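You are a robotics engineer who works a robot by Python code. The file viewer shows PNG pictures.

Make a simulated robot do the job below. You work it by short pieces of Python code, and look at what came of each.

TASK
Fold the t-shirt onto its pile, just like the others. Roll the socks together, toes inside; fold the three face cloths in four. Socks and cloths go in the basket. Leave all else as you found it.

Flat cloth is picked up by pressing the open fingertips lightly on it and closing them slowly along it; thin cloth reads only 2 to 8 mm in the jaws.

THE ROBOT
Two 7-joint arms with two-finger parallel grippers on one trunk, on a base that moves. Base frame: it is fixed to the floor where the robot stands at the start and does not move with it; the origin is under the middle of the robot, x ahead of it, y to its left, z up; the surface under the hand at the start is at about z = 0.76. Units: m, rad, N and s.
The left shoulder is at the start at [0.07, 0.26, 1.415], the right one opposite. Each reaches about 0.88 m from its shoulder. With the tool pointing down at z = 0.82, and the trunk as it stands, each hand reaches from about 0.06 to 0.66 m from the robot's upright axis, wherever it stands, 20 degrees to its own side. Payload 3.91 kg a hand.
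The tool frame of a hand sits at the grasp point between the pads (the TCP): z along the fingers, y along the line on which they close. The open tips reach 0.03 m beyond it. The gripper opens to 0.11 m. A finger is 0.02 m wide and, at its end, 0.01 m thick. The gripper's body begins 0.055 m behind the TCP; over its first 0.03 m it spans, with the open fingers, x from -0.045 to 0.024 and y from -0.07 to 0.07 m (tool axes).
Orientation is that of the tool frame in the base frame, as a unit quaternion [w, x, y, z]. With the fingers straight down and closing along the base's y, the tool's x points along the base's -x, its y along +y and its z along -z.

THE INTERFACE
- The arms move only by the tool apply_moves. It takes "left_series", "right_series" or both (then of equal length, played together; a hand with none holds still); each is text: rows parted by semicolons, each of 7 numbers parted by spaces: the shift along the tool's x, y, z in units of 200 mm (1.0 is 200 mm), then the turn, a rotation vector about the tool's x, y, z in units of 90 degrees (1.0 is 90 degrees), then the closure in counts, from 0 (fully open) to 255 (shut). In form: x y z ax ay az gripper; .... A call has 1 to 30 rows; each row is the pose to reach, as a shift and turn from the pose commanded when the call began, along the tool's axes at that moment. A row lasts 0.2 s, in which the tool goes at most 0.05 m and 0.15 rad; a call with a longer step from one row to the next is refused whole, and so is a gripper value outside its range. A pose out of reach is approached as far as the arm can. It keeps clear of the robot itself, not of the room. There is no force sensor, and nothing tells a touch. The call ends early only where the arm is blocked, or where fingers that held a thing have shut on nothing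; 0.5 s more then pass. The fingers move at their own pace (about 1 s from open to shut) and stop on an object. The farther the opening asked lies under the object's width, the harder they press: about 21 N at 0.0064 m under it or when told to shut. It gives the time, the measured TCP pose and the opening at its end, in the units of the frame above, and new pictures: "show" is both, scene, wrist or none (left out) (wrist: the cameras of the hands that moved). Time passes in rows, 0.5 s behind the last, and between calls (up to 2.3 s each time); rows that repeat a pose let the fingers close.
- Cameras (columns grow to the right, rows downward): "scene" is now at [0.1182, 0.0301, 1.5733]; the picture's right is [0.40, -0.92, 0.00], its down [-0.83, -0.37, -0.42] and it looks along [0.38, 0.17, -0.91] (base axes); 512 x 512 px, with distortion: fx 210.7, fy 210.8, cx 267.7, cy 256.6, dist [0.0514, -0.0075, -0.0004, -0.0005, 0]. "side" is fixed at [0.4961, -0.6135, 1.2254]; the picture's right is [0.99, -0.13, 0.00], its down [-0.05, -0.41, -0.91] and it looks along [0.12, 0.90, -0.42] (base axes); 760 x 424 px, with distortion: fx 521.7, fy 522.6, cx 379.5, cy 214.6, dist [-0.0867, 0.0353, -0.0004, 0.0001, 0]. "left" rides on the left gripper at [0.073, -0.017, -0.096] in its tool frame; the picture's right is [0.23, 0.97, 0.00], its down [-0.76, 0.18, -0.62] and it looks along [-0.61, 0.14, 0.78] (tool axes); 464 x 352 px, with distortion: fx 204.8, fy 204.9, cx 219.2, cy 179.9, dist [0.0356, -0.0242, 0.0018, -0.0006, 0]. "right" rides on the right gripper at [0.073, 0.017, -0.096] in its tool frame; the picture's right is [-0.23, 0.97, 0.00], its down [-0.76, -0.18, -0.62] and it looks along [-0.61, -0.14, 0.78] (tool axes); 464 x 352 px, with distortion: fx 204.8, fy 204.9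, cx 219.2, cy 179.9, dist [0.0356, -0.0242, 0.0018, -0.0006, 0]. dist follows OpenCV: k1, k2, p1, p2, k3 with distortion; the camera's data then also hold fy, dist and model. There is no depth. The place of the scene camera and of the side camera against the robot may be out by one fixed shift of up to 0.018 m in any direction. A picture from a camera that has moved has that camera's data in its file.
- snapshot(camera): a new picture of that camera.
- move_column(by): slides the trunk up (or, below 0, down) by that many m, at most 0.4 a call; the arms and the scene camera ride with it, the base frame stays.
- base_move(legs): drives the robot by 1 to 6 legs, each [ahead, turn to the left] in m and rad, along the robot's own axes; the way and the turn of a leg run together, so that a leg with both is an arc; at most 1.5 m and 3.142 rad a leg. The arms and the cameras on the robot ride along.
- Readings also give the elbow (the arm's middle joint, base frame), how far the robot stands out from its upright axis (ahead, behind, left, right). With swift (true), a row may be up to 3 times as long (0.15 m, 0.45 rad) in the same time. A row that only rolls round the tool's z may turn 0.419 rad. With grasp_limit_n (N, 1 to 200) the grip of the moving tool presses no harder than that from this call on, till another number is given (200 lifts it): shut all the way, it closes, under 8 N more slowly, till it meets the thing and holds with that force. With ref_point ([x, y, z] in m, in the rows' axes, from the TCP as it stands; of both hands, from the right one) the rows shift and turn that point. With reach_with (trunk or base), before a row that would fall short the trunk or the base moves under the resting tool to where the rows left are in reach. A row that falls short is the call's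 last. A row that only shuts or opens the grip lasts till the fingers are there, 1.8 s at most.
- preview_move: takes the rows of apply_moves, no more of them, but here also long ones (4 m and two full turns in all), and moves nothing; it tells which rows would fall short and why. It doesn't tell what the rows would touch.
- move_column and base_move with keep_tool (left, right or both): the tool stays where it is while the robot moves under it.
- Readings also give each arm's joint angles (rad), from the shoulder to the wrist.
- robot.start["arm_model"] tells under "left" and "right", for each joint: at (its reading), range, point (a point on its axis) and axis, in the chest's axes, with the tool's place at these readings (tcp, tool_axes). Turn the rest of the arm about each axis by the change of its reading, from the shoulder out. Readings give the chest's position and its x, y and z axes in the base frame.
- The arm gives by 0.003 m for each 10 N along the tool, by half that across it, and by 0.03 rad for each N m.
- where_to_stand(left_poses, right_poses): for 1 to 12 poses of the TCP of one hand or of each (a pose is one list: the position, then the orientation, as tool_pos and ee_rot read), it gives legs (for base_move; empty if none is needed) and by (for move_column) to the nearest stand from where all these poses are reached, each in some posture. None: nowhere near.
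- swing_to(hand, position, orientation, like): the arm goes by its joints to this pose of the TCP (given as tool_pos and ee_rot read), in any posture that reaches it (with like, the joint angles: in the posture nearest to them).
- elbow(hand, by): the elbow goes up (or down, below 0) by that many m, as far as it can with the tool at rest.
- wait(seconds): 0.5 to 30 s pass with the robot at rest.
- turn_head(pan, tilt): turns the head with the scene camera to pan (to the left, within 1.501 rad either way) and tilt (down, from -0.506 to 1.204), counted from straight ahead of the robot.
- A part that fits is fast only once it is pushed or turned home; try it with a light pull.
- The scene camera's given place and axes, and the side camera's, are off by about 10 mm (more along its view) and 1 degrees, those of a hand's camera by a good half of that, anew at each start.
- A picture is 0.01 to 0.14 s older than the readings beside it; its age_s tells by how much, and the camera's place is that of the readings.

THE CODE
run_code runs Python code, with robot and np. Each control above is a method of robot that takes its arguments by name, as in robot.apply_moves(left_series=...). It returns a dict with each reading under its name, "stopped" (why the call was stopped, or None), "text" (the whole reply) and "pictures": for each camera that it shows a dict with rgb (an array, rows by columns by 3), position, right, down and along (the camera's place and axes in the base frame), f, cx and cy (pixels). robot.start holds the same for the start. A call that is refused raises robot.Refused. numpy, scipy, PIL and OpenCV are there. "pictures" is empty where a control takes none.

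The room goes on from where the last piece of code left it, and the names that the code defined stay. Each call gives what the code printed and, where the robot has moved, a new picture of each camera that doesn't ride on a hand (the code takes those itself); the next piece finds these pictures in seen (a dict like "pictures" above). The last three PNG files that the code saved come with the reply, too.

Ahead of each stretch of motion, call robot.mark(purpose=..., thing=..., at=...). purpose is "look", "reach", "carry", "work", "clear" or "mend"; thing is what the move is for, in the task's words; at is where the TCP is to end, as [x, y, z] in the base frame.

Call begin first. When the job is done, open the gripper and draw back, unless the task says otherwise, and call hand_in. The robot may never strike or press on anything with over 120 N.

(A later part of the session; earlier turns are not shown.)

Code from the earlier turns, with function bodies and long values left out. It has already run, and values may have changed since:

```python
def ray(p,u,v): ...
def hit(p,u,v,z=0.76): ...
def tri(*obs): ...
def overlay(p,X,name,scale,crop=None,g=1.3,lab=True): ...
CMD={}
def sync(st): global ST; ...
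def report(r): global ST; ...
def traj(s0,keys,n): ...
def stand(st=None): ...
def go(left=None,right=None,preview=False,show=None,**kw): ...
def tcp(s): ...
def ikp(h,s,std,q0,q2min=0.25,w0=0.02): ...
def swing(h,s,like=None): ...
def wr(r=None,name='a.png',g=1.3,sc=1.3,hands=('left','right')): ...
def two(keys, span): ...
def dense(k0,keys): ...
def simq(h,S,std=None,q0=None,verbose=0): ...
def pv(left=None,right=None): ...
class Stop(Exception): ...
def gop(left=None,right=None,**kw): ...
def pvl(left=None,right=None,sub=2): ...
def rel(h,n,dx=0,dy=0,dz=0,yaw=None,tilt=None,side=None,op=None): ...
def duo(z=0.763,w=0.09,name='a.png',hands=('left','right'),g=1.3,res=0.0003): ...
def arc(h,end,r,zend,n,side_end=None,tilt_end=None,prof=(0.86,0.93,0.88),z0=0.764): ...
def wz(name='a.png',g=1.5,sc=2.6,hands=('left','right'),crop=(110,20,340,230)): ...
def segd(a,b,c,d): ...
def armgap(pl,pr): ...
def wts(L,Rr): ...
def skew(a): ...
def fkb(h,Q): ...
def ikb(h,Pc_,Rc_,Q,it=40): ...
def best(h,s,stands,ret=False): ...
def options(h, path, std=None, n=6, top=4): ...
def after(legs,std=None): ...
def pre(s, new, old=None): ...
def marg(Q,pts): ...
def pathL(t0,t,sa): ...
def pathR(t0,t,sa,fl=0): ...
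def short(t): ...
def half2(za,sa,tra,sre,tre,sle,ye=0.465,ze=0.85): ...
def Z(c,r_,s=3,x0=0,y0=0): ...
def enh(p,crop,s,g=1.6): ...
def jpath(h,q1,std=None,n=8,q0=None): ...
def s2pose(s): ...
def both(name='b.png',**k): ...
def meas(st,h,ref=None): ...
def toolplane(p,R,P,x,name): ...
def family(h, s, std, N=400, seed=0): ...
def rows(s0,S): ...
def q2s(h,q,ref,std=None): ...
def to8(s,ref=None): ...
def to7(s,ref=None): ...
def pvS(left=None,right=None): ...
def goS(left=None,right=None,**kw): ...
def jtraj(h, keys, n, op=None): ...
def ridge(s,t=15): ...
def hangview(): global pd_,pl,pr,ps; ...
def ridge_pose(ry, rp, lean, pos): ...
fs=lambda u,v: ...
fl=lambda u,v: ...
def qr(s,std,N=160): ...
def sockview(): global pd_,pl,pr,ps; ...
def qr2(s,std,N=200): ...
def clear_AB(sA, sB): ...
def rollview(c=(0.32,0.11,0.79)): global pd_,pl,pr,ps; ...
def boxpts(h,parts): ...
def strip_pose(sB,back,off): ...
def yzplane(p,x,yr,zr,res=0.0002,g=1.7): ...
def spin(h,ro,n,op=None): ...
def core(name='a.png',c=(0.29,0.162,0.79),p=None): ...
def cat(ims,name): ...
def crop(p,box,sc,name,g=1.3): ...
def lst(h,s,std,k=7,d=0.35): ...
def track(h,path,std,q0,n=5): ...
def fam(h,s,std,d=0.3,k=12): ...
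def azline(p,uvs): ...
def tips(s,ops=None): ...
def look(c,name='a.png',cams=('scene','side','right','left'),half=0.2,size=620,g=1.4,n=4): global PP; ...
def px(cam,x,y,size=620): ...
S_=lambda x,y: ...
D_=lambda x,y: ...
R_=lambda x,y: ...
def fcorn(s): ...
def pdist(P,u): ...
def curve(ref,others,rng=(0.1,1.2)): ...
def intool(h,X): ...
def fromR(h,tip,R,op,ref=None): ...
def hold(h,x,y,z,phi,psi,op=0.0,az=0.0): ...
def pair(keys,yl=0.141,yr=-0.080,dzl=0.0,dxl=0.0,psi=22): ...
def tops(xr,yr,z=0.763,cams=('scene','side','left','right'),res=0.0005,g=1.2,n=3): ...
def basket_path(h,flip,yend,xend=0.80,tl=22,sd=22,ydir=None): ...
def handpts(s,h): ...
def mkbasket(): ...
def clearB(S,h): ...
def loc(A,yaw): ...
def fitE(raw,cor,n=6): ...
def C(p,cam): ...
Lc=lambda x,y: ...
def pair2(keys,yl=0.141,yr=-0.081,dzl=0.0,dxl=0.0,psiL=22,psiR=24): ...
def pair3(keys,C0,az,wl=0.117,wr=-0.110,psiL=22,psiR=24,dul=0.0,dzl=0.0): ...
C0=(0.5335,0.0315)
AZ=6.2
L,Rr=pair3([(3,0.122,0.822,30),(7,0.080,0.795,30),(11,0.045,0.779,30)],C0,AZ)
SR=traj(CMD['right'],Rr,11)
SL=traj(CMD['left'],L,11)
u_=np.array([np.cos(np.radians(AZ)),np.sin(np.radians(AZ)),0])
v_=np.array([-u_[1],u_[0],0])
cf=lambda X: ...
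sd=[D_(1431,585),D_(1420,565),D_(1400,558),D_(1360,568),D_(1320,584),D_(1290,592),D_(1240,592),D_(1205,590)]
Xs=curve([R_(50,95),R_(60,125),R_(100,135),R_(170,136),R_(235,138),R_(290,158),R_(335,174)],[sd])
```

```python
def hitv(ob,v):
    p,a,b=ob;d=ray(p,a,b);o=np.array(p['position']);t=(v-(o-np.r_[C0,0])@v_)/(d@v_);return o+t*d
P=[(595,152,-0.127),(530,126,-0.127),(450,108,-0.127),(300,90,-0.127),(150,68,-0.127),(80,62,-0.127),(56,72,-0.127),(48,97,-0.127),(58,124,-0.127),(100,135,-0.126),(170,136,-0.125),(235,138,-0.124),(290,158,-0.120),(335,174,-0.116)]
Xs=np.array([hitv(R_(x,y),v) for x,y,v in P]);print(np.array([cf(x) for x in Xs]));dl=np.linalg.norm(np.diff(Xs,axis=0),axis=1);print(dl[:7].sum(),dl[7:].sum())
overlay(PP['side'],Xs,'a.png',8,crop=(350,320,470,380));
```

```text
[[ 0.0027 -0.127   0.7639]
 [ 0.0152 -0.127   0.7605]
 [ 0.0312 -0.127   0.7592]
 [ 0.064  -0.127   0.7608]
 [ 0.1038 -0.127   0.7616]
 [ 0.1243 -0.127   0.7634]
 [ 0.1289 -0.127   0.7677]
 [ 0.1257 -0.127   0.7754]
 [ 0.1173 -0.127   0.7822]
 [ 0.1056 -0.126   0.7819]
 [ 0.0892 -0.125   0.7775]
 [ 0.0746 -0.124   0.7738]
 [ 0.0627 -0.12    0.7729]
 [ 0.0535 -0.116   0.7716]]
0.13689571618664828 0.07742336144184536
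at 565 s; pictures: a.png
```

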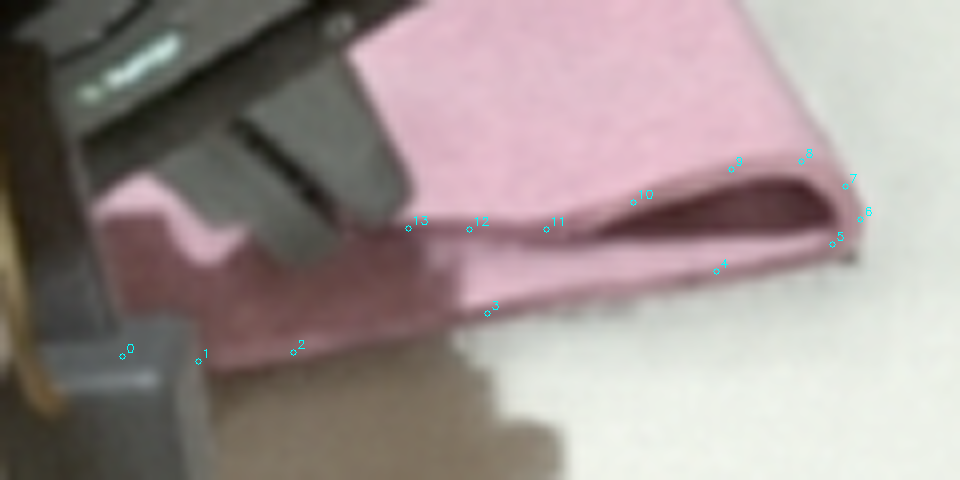

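```python
L,Rr=pair3([(3,0.029,0.778,31)],C0,AZ,dul=0.0)
r=gop(L,Rr)
tops((0.46,0.74),(-0.16,0.22),z=0.766,cams=('scene','side'))
```

```text
t 565.9 stopped: None base [0.0355, -0.0187, 0.061] chest z 1.38
  left tip [  0.5491   0.1516   0.7778 -31.9263  37.0004   0.       0.0029  58.1592] err mm [-0.6  0.6 -0.2] q [ 0.9   0.55 -1.91  1.48 -0.05 -0.52  0.39] elb [0.335, 0.43, 1.161]
  right tip [  0.5738  -0.0747   0.7785  46.8466  38.2073   0.       0.0027 -55.9665] err mm [-0.4  0.1  0.5] q [ 0.72  0.47 -1.54  1.39 -0.23 -0.46  0.13] elb [0.361, -0.407, 1.117]
at 566 s; pictures: scene, side, a.png
```

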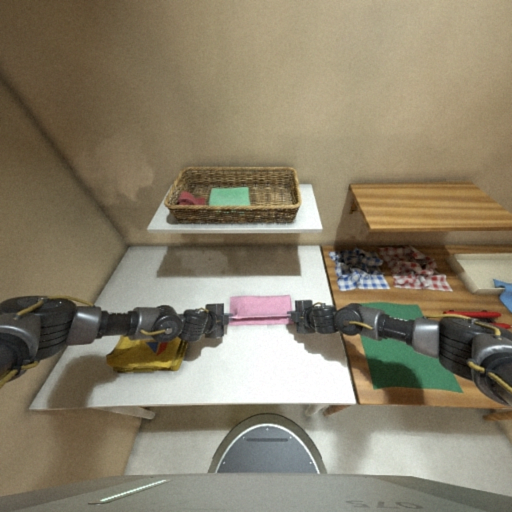

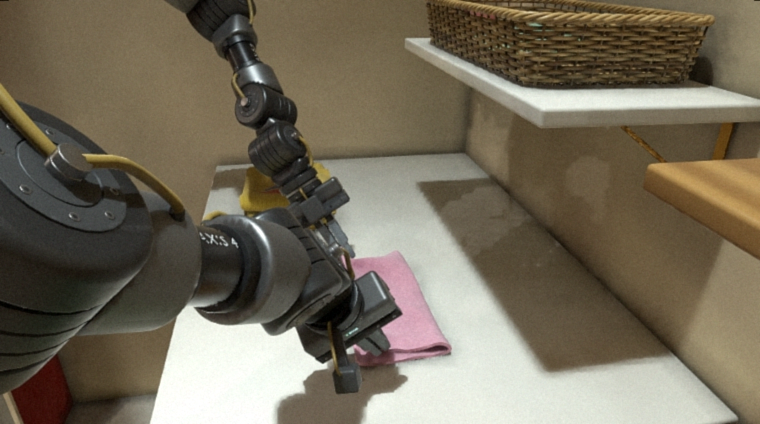

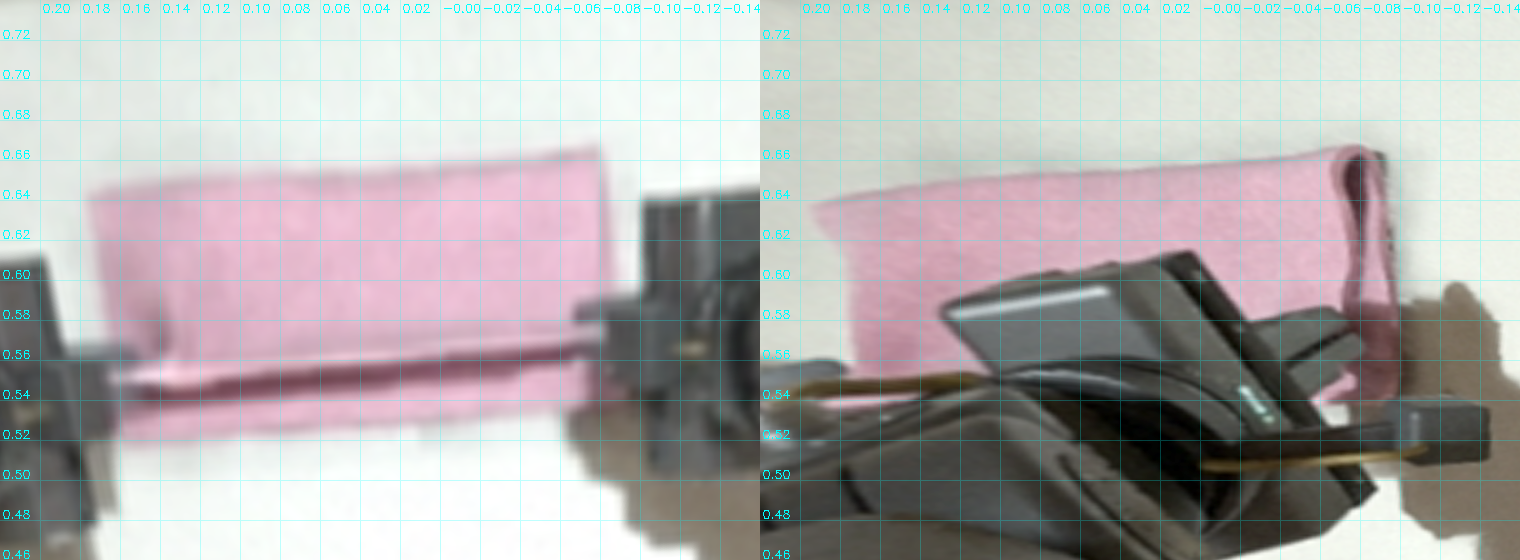

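```python
def back(s,d,op,dz=0.0):
    s=np.array(s,float).copy();p,R=s2pose(s);s[:3]-=R[:,2]*d;s[2]+=dz;s[6]=op;return s
pc=np.r_[C0,0]+u_*0.058-v_*0.008;print(pc)
l0,r0=CMD['left'].copy(),CMD['right'].copy()
L=[(2,*back(l0,0.001,0.016,0.002)),(5,*back(l0,0.035,0.02)),(8,0.535,0.16,0.84,-28,33,0,0.03,78),(20,pc[0]-0.012,pc[1],0.815,6,20,0,0.056,180)]
Rr=[(2,*back(r0,0.001,0.016,0.002)),(5,*back(r0,0.035,0.02)),(8,0.535,-0.11,0.84,45,38,0,0.02,-56),(20,0.44,-0.22,0.92,40,38,0,0.02,-56)]
print(pv(L,Rr));SL=traj(CMD['left'],L,20);SR=traj(CMD['right'],Rr,20);simq('left',SL,verbose=5);simq('right',SR,verbose=10)
print(min(clear_AB(a,b) for a,b in zip(SR,SL)))
```

```text
[0.592  0.0298 0.    ]
every row is in reach
l 5 [ 0.92  0.63 -1.92  1.64 -0.05 -0.59  0.39] 0.0 elb [0.33 0.46 1.18] wr [0.42 0.23 0.98]
l 10 [ 1.12  0.53 -2.    1.71 -0.39 -0.73  0.24] 0.0 elb [0.38 0.43 1.22] wr [0.44 0.19 1.03]
l 15 [ 1.22  0.16 -2.08  1.46 -0.75 -0.65  0.04] 0.0 elb [0.44 0.3  1.24] wr [0.48 0.09 1.03]
l 20 [ 1.23 -0.09 -2.16  1.16 -0.86 -0.45 -0.23] 0.0 elb [0.44 0.2  1.24] wr [0.51 0.02 1.02]
r 10 [ 0.72  0.73 -1.51  1.86 -0.29 -0.7   0.24] 0.0 elb [ 0.34 -0.49  1.15] wr [ 0.42 -0.22  1.03]
r 20 [ 0.63  1.07 -1.52  2.24 -0.17 -0.79  0.21] 0.0 elb [ 0.26 -0.58  1.21] wr [ 0.34 -0.31  1.09]
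0.18451003806143976
at 566 s; pictures: scene, side
```

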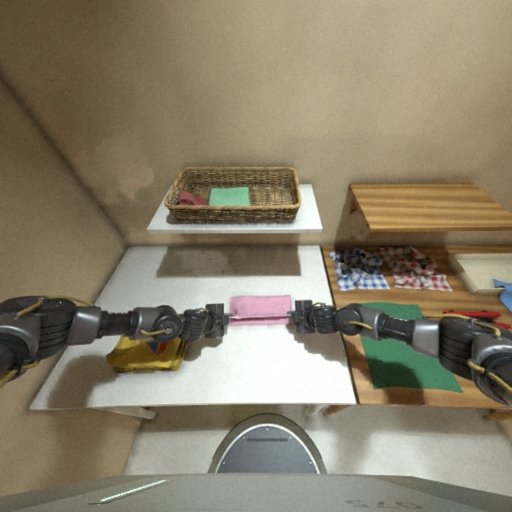

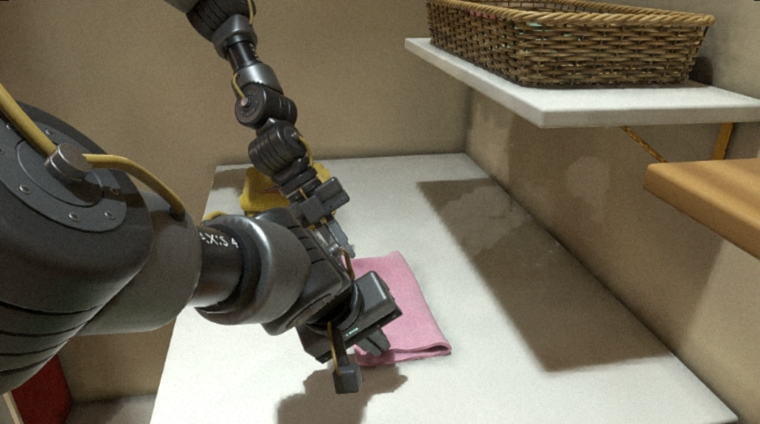

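```python
robot.mark(purpose='clear',thing='pink face cloth',at=tcp(SL[8]))
r=goS(SL[:9],SR[:9])
tops((0.46,0.74),(-0.16,0.22),z=0.766,cams=('scene','side','left','right'))
```

```text
t 568.4 stopped: None base [0.0355, -0.0188, 0.061] chest z 1.3794
  left tip [  0.5368   0.1567   0.8393 -25.3262  31.6849   0.       0.0329  86.5339] err mm [-0.3 -0.1 -0.3] q [ 1.09  0.57 -1.97  1.73 -0.33 -0.72  0.27] elb [0.367, 0.442, 1.214]
  right tip [  0.5258  -0.1187   0.8493  44.3966  38.1374   0.       0.0186 -55.9923] err mm [-0.7 -0.6  0.3] q [ 0.73  0.7  -1.52  1.81 -0.28 -0.68  0.23] elb [0.342, -0.481, 1.149]
at 568 s; pictures: scene, side, a.png, b.png
```

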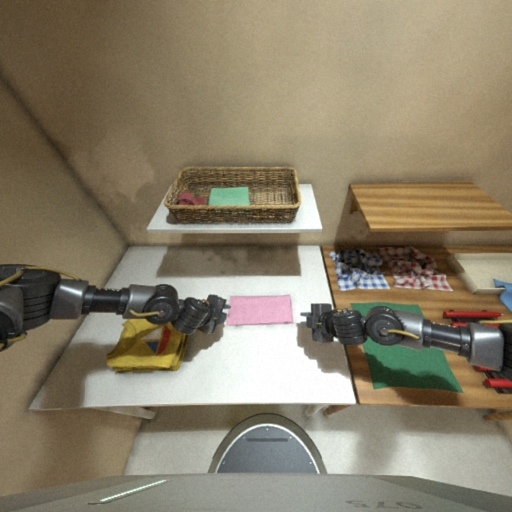

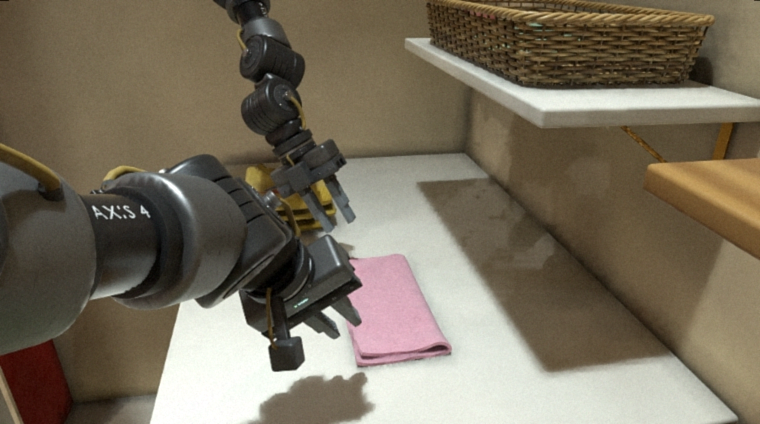

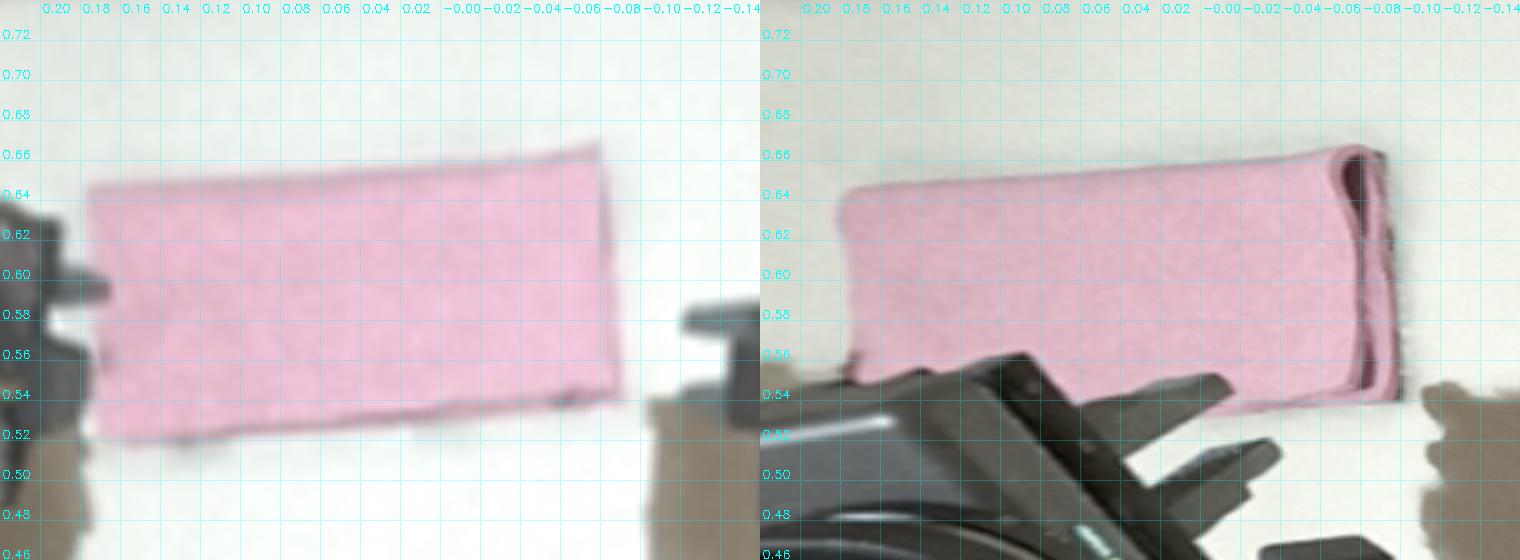

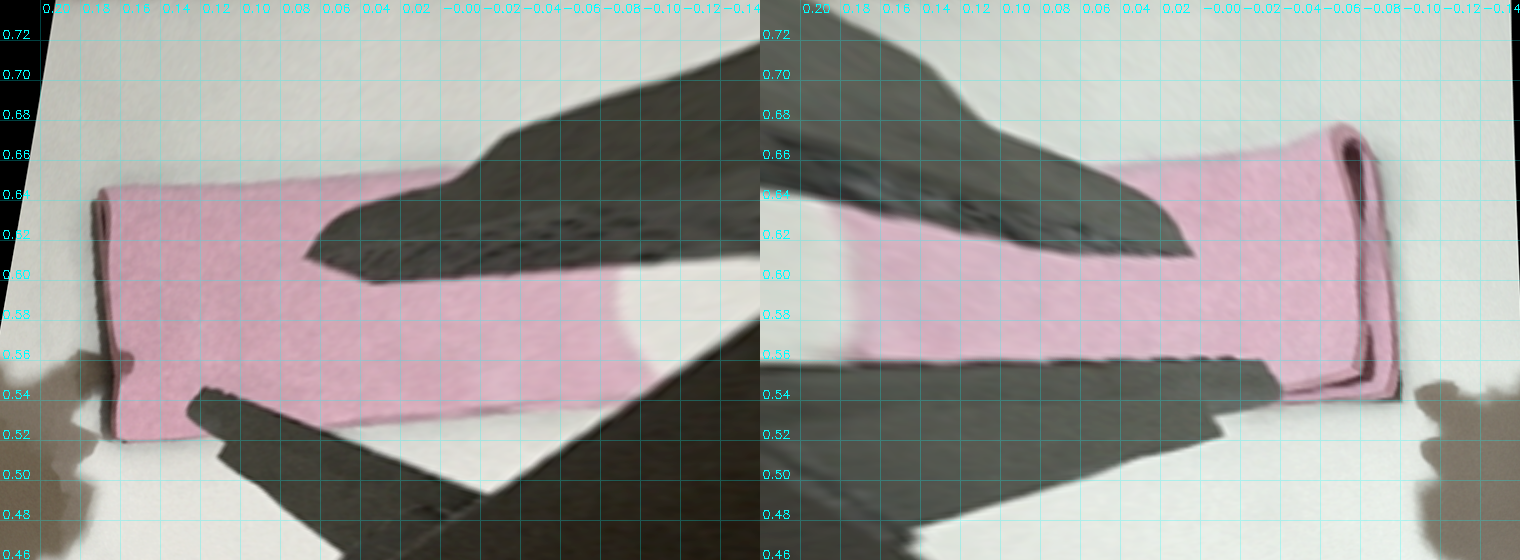

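```python
pc=np.array([0.592,0.033])
L=[(11,pc[0]-0.008,pc[1],0.80,4.5,20,0,0.056,180),(14,pc[0],pc[1],0.7663,4.5,20,0,0.056,180)]
Rr=[(14,0.44,-0.24,0.93,40,38,0,0.02,-56)]
print(pv(L,Rr));SL=traj(CMD['left'],L,14);Q=simq('left',SL,verbose=7)
s7=to7(SL[-1],[0,0,0,184,0,0,0]);s7[6]=0;print(s7)
K0=[(3,pc[0],pc[1],0.80,184.5,-20,0,0),(9,0.585,0.03,0.925,184,-20,8,0)]
S0=traj(s7,K0,9);Q=simq('left',S0,q0=Q[-1],verbose=9)
K1=[(8,0.585,0.02,1.15,183,-22,30,0),(14,0.605,0.01,1.335,183,-24,42,0),(20,0.775,0.0,1.335,183,-24,44,0),(24,0.80,-0.022,1.25,183,-22,44,0)]
S1=traj(S0[-1],K1,24);Q=simq('left',S1,q0=Q[-1],verbose=4)
K2=[(2,0.80,-0.024,1.228,183,-22,43,0),(6,0.80,0.012,1.198,183,-22,37,0),(10,0.80,0.055,1.162,183,-21,26,0),(13,0.80,0.078,1.140,183,-20,18,0)]
S2=traj(S1[-1],K2,13);Q=simq('left',S2,q0=Q[-1],verbose=2);print(np.round(clearB(S1,'left'),3),np.round(clearB(S2,'left'),3))
```

```text
every row is in reach
l 7 [ 1.22  0.08 -2.1   1.38 -0.8  -0.61 -0.04] 0.0 elb [0.44 0.27 1.23] wr [0.48 0.07 1.02]
l 14 [ 1.13 -0.14 -2.22  0.93 -0.73 -0.37 -0.38] 0.0 elb [0.42 0.19 1.2 ] wr [0.52 0.03 0.97]
[  0.592    0.033    0.7663 184.5    -20.       0.       0.    ]
l 9 [ 1.44  0.09 -2.05  1.55 -0.89 -0.44 -0.18] 0.0 elb [0.46 0.27 1.32] wr [0.51 0.06 1.13]
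l 4 [ 1.58  0.25 -1.95  1.78 -0.84 -0.39 -0.2 ] 0.0 elb [0.46 0.33 1.37] wr [0.51 0.09 1.21]
l 8 [ 1.75  0.41 -1.8   1.94 -0.81 -0.21 -0.21] 0.0 elb [0.43 0.39 1.44] wr [0.51 0.13 1.33]
l 12 [ 1.93  0.5  -1.65  1.9  -0.81  0.06 -0.18] 0.0 elb [0.4  0.41 1.5 ] wr [0.52 0.15 1.46]
l 16 [ 1.94  0.44 -1.64  1.64 -0.77  0.22 -0.32] 0.0 elb [0.41 0.4  1.5 ] wr [0.58 0.15 1.48]
l 20 [ 1.9   0.17 -1.78  0.93 -0.73  0.57 -0.6 ] 0.0 elb [0.45 0.3  1.49] wr [0.7  0.15 1.48]
l 24 [ 1.75  0.04 -1.85  0.71 -0.64  0.63 -0.65] 0.0 elb [0.46 0.25 1.44] wr [0.73 0.13 1.4 ]
l 2 [ 1.73  0.04 -1.86  0.72 -0.63  0.59 -0.65] 0.0 elb [0.46 0.25 1.43] wr [0.73 0.12 1.38]
l 4 [ 1.72  0.05 -1.87  0.75 -0.64  0.56 -0.66] 0.0 elb [0.47 0.26 1.43] wr [0.73 0.13 1.37]
l 6 [ 1.72  0.08 -1.9   0.78 -0.67  0.52 -0.67] 0.0 elb [0.46 0.27 1.43] wr [0.73 0.14 1.36]
l 8 [ 1.73  0.08 -1.94  0.8  -0.71  0.49 -0.67] 0.0 elb [0.46 0.27 1.43] wr [0.73 0.15 1.35]
l 10 [ 1.74  0.06 -2.    0.78 -0.75  0.46 -0.67] 0.0 elb [0.46 0.26 1.43] wr [0.72 0.15 1.35]
l 12 [ 1.74  0.02 -2.07  0.74 -0.81  0.45 -0.66] 0.0 elb [0.47 0.25 1.43] wr [0.72 0.14 1.34]
l 13 [ 1.74  0.01 -2.09  0.73 -0.82  0.45 -0.66] 0.0 elb [0.47 0.24 1.43] wr [0.72 0.14 1.34]
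[0.054 0.047 0.045 0.055 0.061 0.057 0.066 0.083 0.103 0.106 0.121 0.142 0.158 0.163 0.155 0.143 0.131 0.127 0.133 0.134 0.124 0.1   0.077 0.064] [0.057 0.049 0.044 0.041 0.039 0.036 0.034 0.031 0.028 0.026 0.024 0.022 0.021]
at 568 s; pictures: scene, side
```

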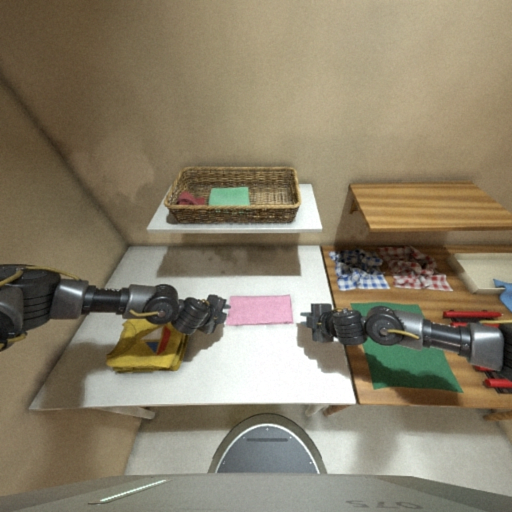

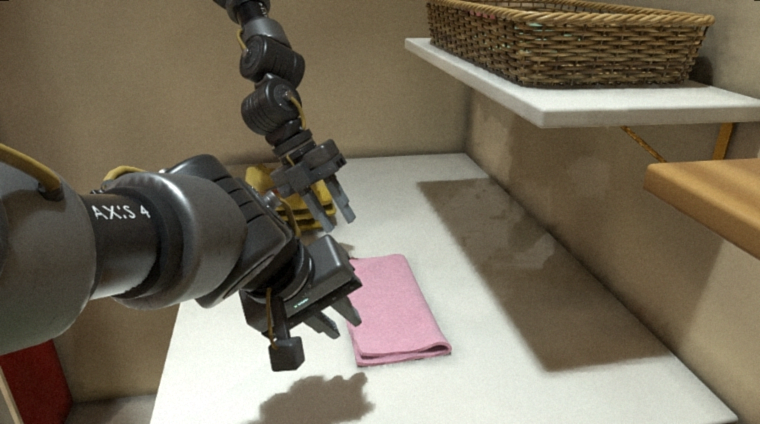

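```python
robot.mark(purpose='reach',thing='pink face cloth',at=tcp(SL[-1]))
r=gop(L,Rr)
robot.mark(purpose='work',thing='pink face cloth',at=tcp(SL[-1]))
s=CMD['left'].copy();S=np.array([s]*9);S[:,6]=[0.048,0.040,0.032,0.024,0.016,0.008,0,0,0]
r=goS(S,None)
look([0.592,0.033,0.78],half=0.15,size=760,n=2,cams=('side','left'))
```

```text
t 572.1 stopped: None base [0.0355, -0.0188, 0.061] chest z 1.3795
  left tip [  0.5913   0.0335   0.7686   5.0807  20.2935   0.       0.0559 180.7739] err mm [-0.7  0.5  2.3] q [ 1.12 -0.12 -2.17  0.94 -0.75 -0.4  -0.42] elb [0.419, 0.192, 1.2]
  right tip [  0.4394  -0.24     0.9309  39.7202  38.0726   0.       0.0186 -56.2783] err mm [-0.6  0.   0.9] q [ 0.67  1.13 -1.54  2.27 -0.18 -0.75  0.22] elb [0.258, -0.598, 1.232]
t 575.6 stopped: None base [0.0355, -0.0187, 0.061] chest z 1.3795
  left tip [  0.592    0.0334   0.7686   4.5421  19.8315   0.       0.0125 180.119 ] err mm [0.  0.4 2.3] q [ 1.12 -0.12 -2.17  0.93 -0.75 -0.39 -0.42] elb [0.419, 0.192, 1.2]
  right tip [  0.4394  -0.2398   0.9311  39.7202  38.0726   0.       0.0186 -56.2783] err mm [-0.6  0.2  1.1] q [ 0.67  1.13 -1.54  2.27 -0.18 -0.75  0.22] elb [0.258, -0.598, 1.232]
side box (284, 195, 484, 395) scale 3.8
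left box (21, -47, 421, 353) scale 1.9
at 576 s; pictures: scene, side, a.png
```

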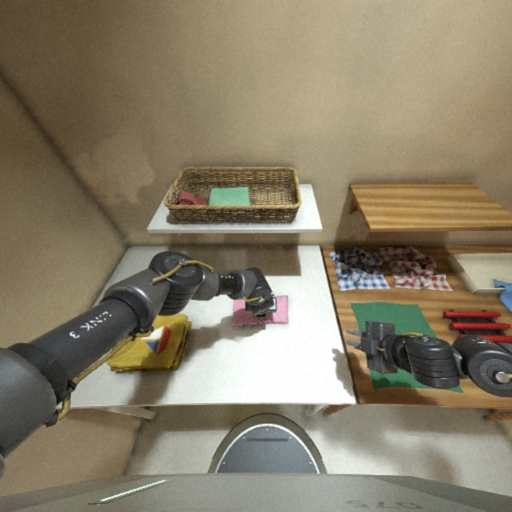

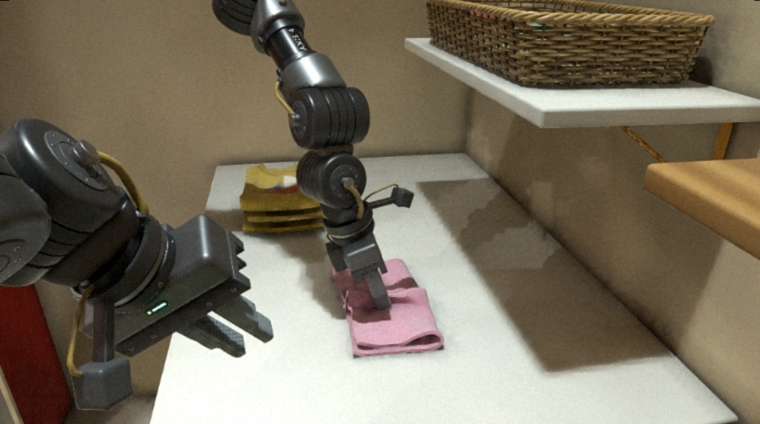

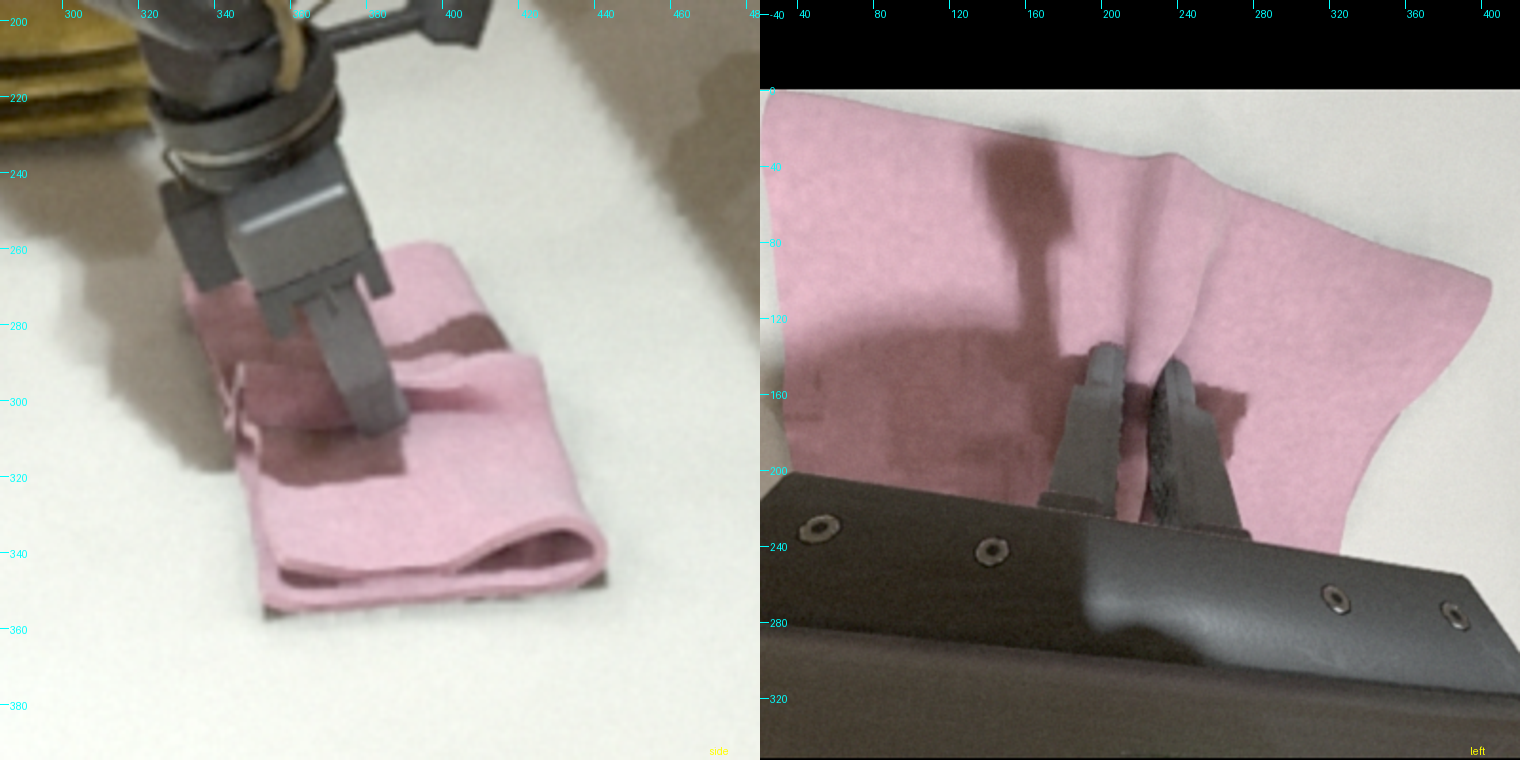

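```python
CMD['left']=to7(CMD['left'],[0,0,0,184,0,0,0]);CMD['left'][6]=0
K0=[(3,pc[0],pc[1],0.80,184.5,-20,0,0),(10,0.585,0.03,0.925,184,-20,8,0)]
robot.mark(purpose='work',thing='pink face cloth',at=tcp(K0[-1][1:]))
r=gop(K0,None)
look([0.59,0.03,0.86],half=0.12,size=760,n=1,cams=('scene','side','left','right'))
```

```text
t 578.1 stopped: None base [0.0355, -0.0187, 0.061] chest z 1.3791
  left tip [  0.5846   0.03     0.9244 184.0015 -20.1708   8.0535   0.0117] err mm [-0.4  0.  -0.6] q [ 1.41  0.1  -1.99  1.54 -0.93 -0.47 -0.21] elb [0.46, 0.276, 1.306]
  right tip [  0.44    -0.24     0.9308  39.6797  38.1004   0.       0.0186 -56.2378] err mm [0.  0.  0.8] q [ 0.67  1.13 -1.54  2.27 -0.18 -0.75  0.23] elb [0.258, -0.598, 1.232]
scene box (231, 266, 293, 328) scale 12.258
side box (299, 166, 467, 334) scale 4.524
left box (84, 7, 330, 253) scale 3.089
right box (148, 124, 256, 232) scale 7.037
at 580 s; pictures: scene, side, a.png, b.png
```

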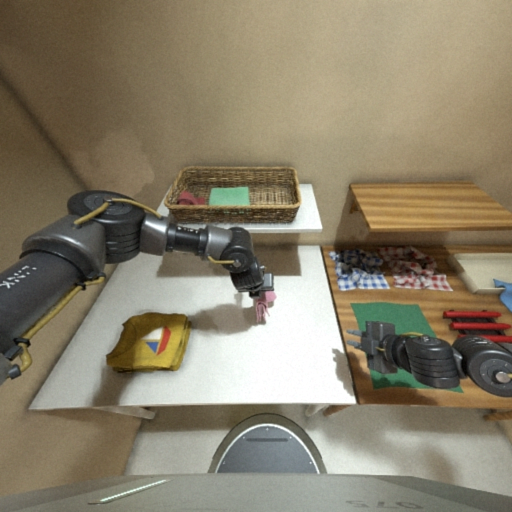

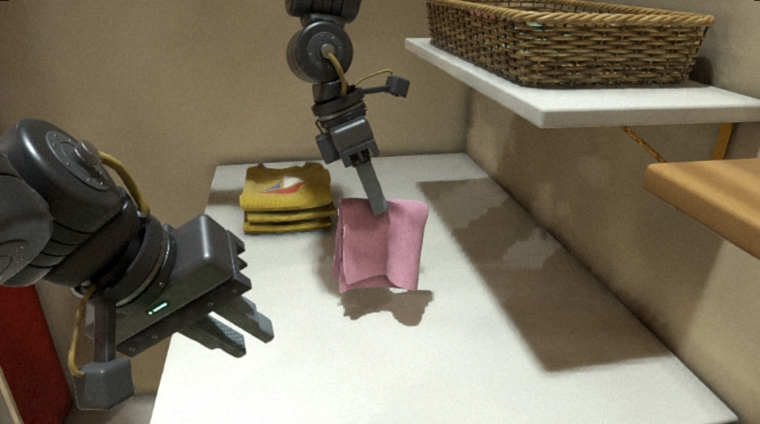

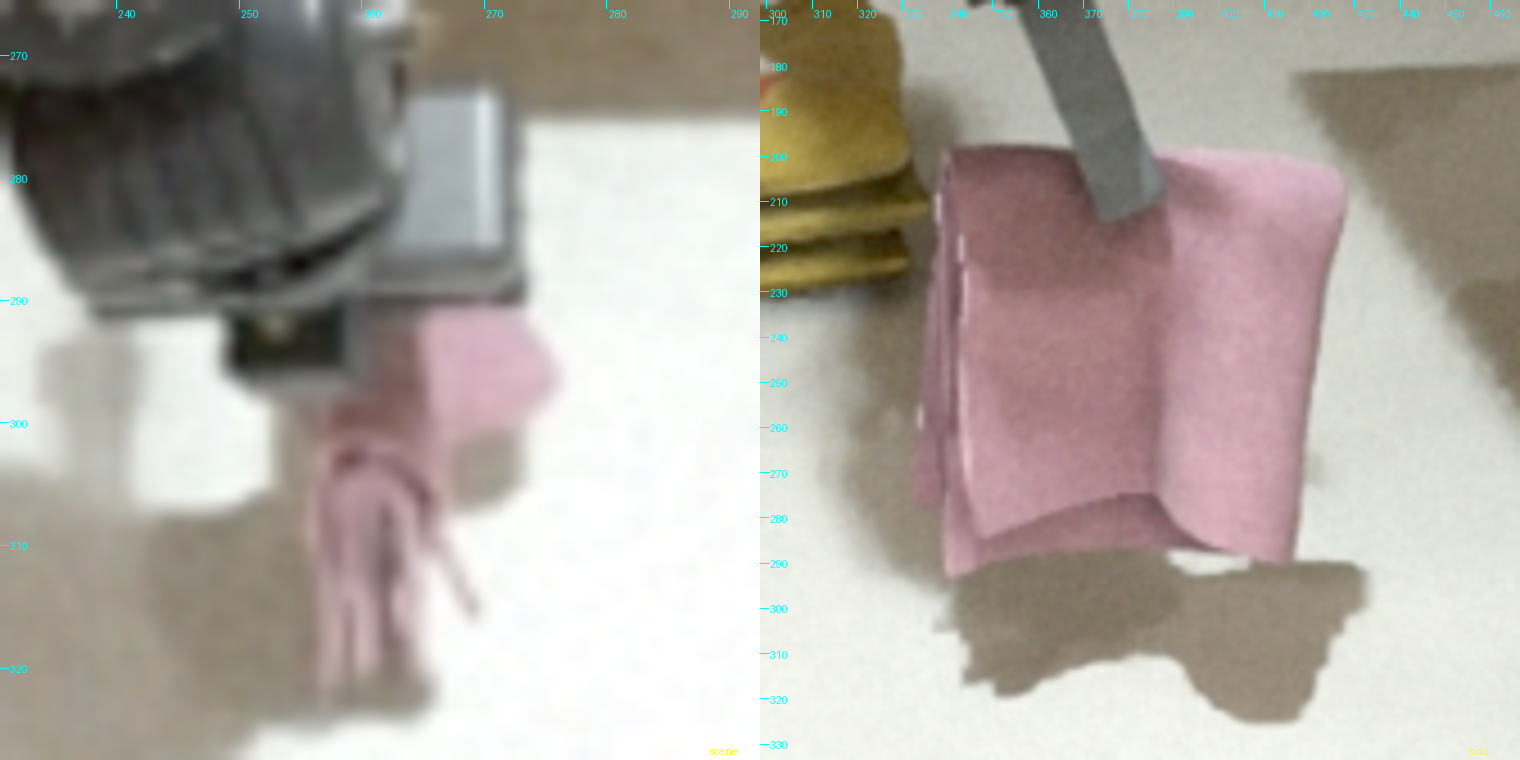

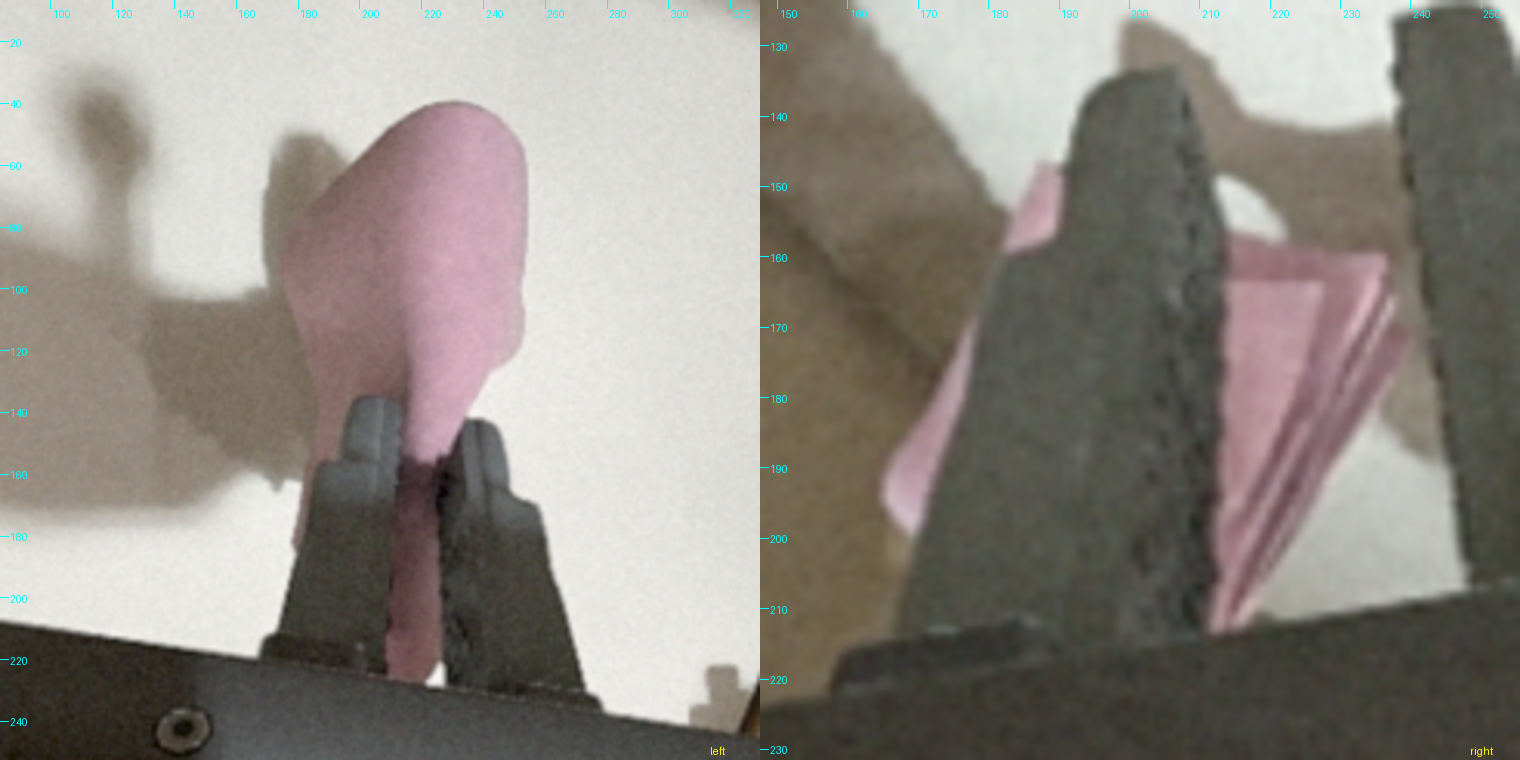

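```python
K1=[(8,0.585,0.02,1.15,183,-22,28,0),(14,0.605,0.01,1.335,183,-24,38,0),(21,0.785,-0.005,1.335,183,-23,40,0),(24,0.805,-0.010,1.315,183,-22,40,0)]
robot.mark(purpose='carry',thing='pink face cloth',at=tcp([0.805,0.078,1.14,183,-20,18,0]))
r=gop(K1,None)
look([0.81,-0.01,1.21],half=0.14,size=760,n=1,cams=('scene','side','left'))
```

```text
t 584.8 stopped: None base [0.0355, -0.0187, 0.061] chest z 1.3804
  left tip [  0.8043  -0.0111   1.3146 182.9556 -21.99    39.7328   0.0084] err mm [-0.7 -1.1 -0.4] q [ 1.87 -0.06 -1.91  0.5  -0.8   0.77 -0.7 ] elb [0.453, 0.212, 1.481]
  right tip [  0.44    -0.2401   0.9308  39.7202  38.0726   0.       0.0186 -56.2783] err mm [ 0.  -0.1  0.8] q [ 0.66  1.13 -1.54  2.26 -0.18 -0.75  0.22] elb [0.258, -0.598, 1.232]
scene box (234, 138, 320, 224) scale 8.837
side box (455, -125, 705, 125) scale 3.04
left box (17, -8, 287, 262) scale 2.815
at 586 s; pictures: scene, side, a.png, b.png
```

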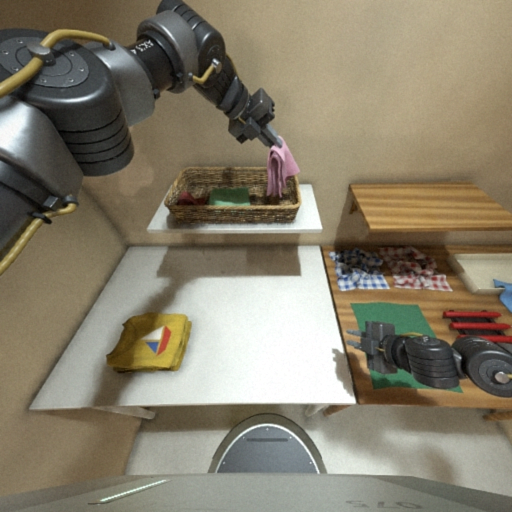

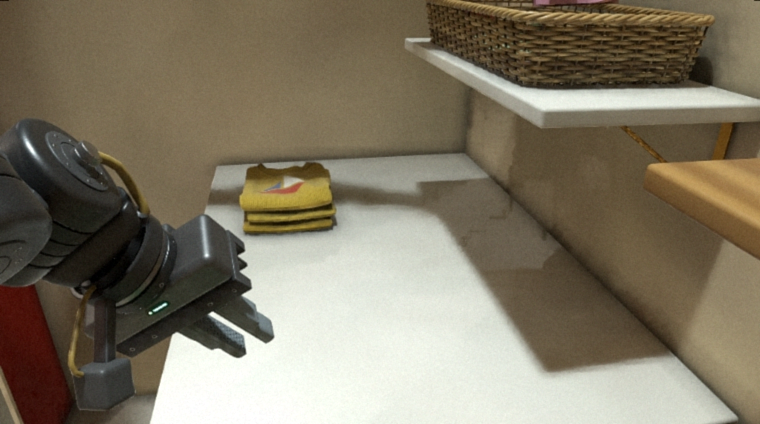

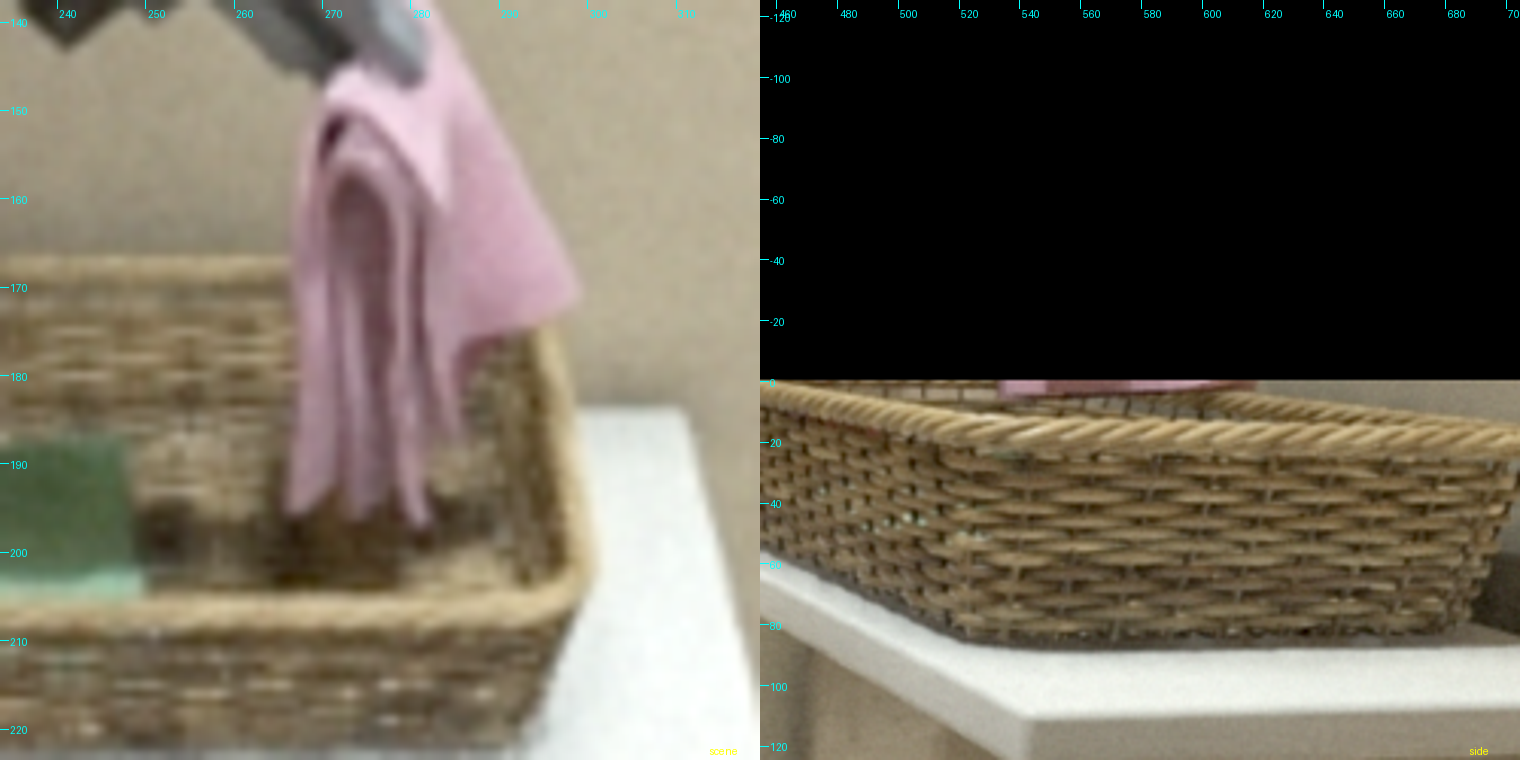

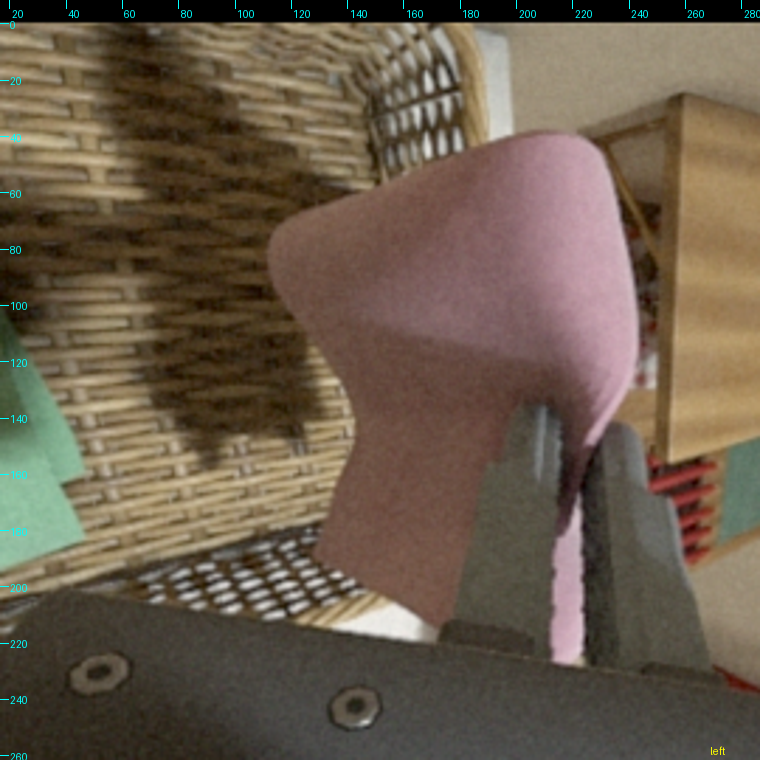

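```python
print('far right corner',tri(S_(582,295),D_(1255,388)))
print('near left bottom',tri(S_(297,515),Lc(312,556)))
for x in(0.745,0.755):
    for ob in (S_(297,515),S_(360,515),S_(420,525),S_(455,437)):
        p,a,b=ob;d=ray(p,a,b);o=np.array(p['position']);print(x,o+d*(x-o[0])/d[0])
print('rim inner',[hit(*S_(x,y),1.19) for x,y in((535,340),(558,480),(568,560))]);print('floor edge',[hit(*S_(x,y),1.113) for x,y in((490,450),(520,580))])
print('green right edge',[hit(*S_(x,y),1.125) for x,y in((130,445),(145,590))])
```

```text
far right corner (array([ 0.8314, -0.075 ,  1.2146]), [array([-1.7,  6.4]), array([ 12.1, -16.8])])
near left bottom (array([0.7463, 0.0188, 1.1994]), [array([-0.1,  0. ]), array([ 0.4, -0.1])])
0.745 [0.745  0.0183 1.2004]
0.745 [ 0.745  -0.0032  1.2011]
0.745 [ 0.745  -0.0238  1.1978]
0.745 [ 0.745  -0.0339  1.231 ]
0.755 [0.755  0.019  1.1939]
0.755 [ 0.755  -0.003   1.1946]
0.755 [ 0.755  -0.024   1.1912]
0.755 [ 0.755  -0.0342  1.2251]
rim inner [array([ 0.8849, -0.0671,  1.19  ]), array([ 0.7871, -0.073 ,  1.19  ]), array([ 0.7382, -0.0749,  1.19  ])]
floor edge [array([ 0.9333, -0.0556,  1.113 ]), array([ 0.8371, -0.067 ,  1.113 ])]
green right edge [array([0.91  , 0.1005, 1.125 ]), array([0.806 , 0.0826, 1.125 ])]
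at 586 s; pictures: none, as the robot has not moved
```

```python
K2=[(3,0.805,0.010,1.298,183,-22,40,0),(6,0.805,0.006,1.258,183,-22,40,0),(10,0.805,-0.034,1.244,183,-23,42,0),(12,0.805,-0.034,1.229,183,-23,42,0)]
S=traj(CMD['left'],K2,12);simq('left',S,verbose=4);print(clearB(S,'left').min())
r=gop(K2,None)
look([0.81,-0.01,1.18],half=0.13,size=760,n=1,cams=('scene','left'))
```

```text
l 4 [ 1.82  0.02 -1.84  0.61 -0.8   0.68 -0.74] 0.0 elb [0.46 0.24 1.47] wr [0.73 0.15 1.44]
l 8 [ 1.75  0.   -1.8   0.63 -0.76  0.61 -0.74] 0.0 elb [0.46 0.24 1.44] wr [0.73 0.13 1.4 ]
l 12 [ 1.71 -0.02 -1.79  0.62 -0.72  0.57 -0.75] 0.0 elb [0.47 0.23 1.43] wr [0.73 0.11 1.38]
0.04773811121392678
t 588.9 stopped: None base [0.0355, -0.0187, 0.061] chest z 1.3804
  left tip [  0.8053  -0.034    1.2282 182.7822 -23.0358  41.8023   0.0083] err mm [ 0.3 -0.  -0.8] q [ 1.71 -0.02 -1.8   0.62 -0.71  0.58 -0.74] elb [0.465, 0.227, 1.426]
  right tip [  0.4401  -0.2398   0.9308  39.6797  38.1004   0.       0.0186 -56.2378] err mm [0.1 0.2 0.8] q [ 0.66  1.13 -1.54  2.26 -0.18 -0.75  0.22] elb [0.258, -0.598, 1.232]
scene box (237, 151, 315, 229) scale 9.744
left box (-18, -32, 322, 308) scale 2.235
at 589 s; pictures: scene, side, a.png
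```

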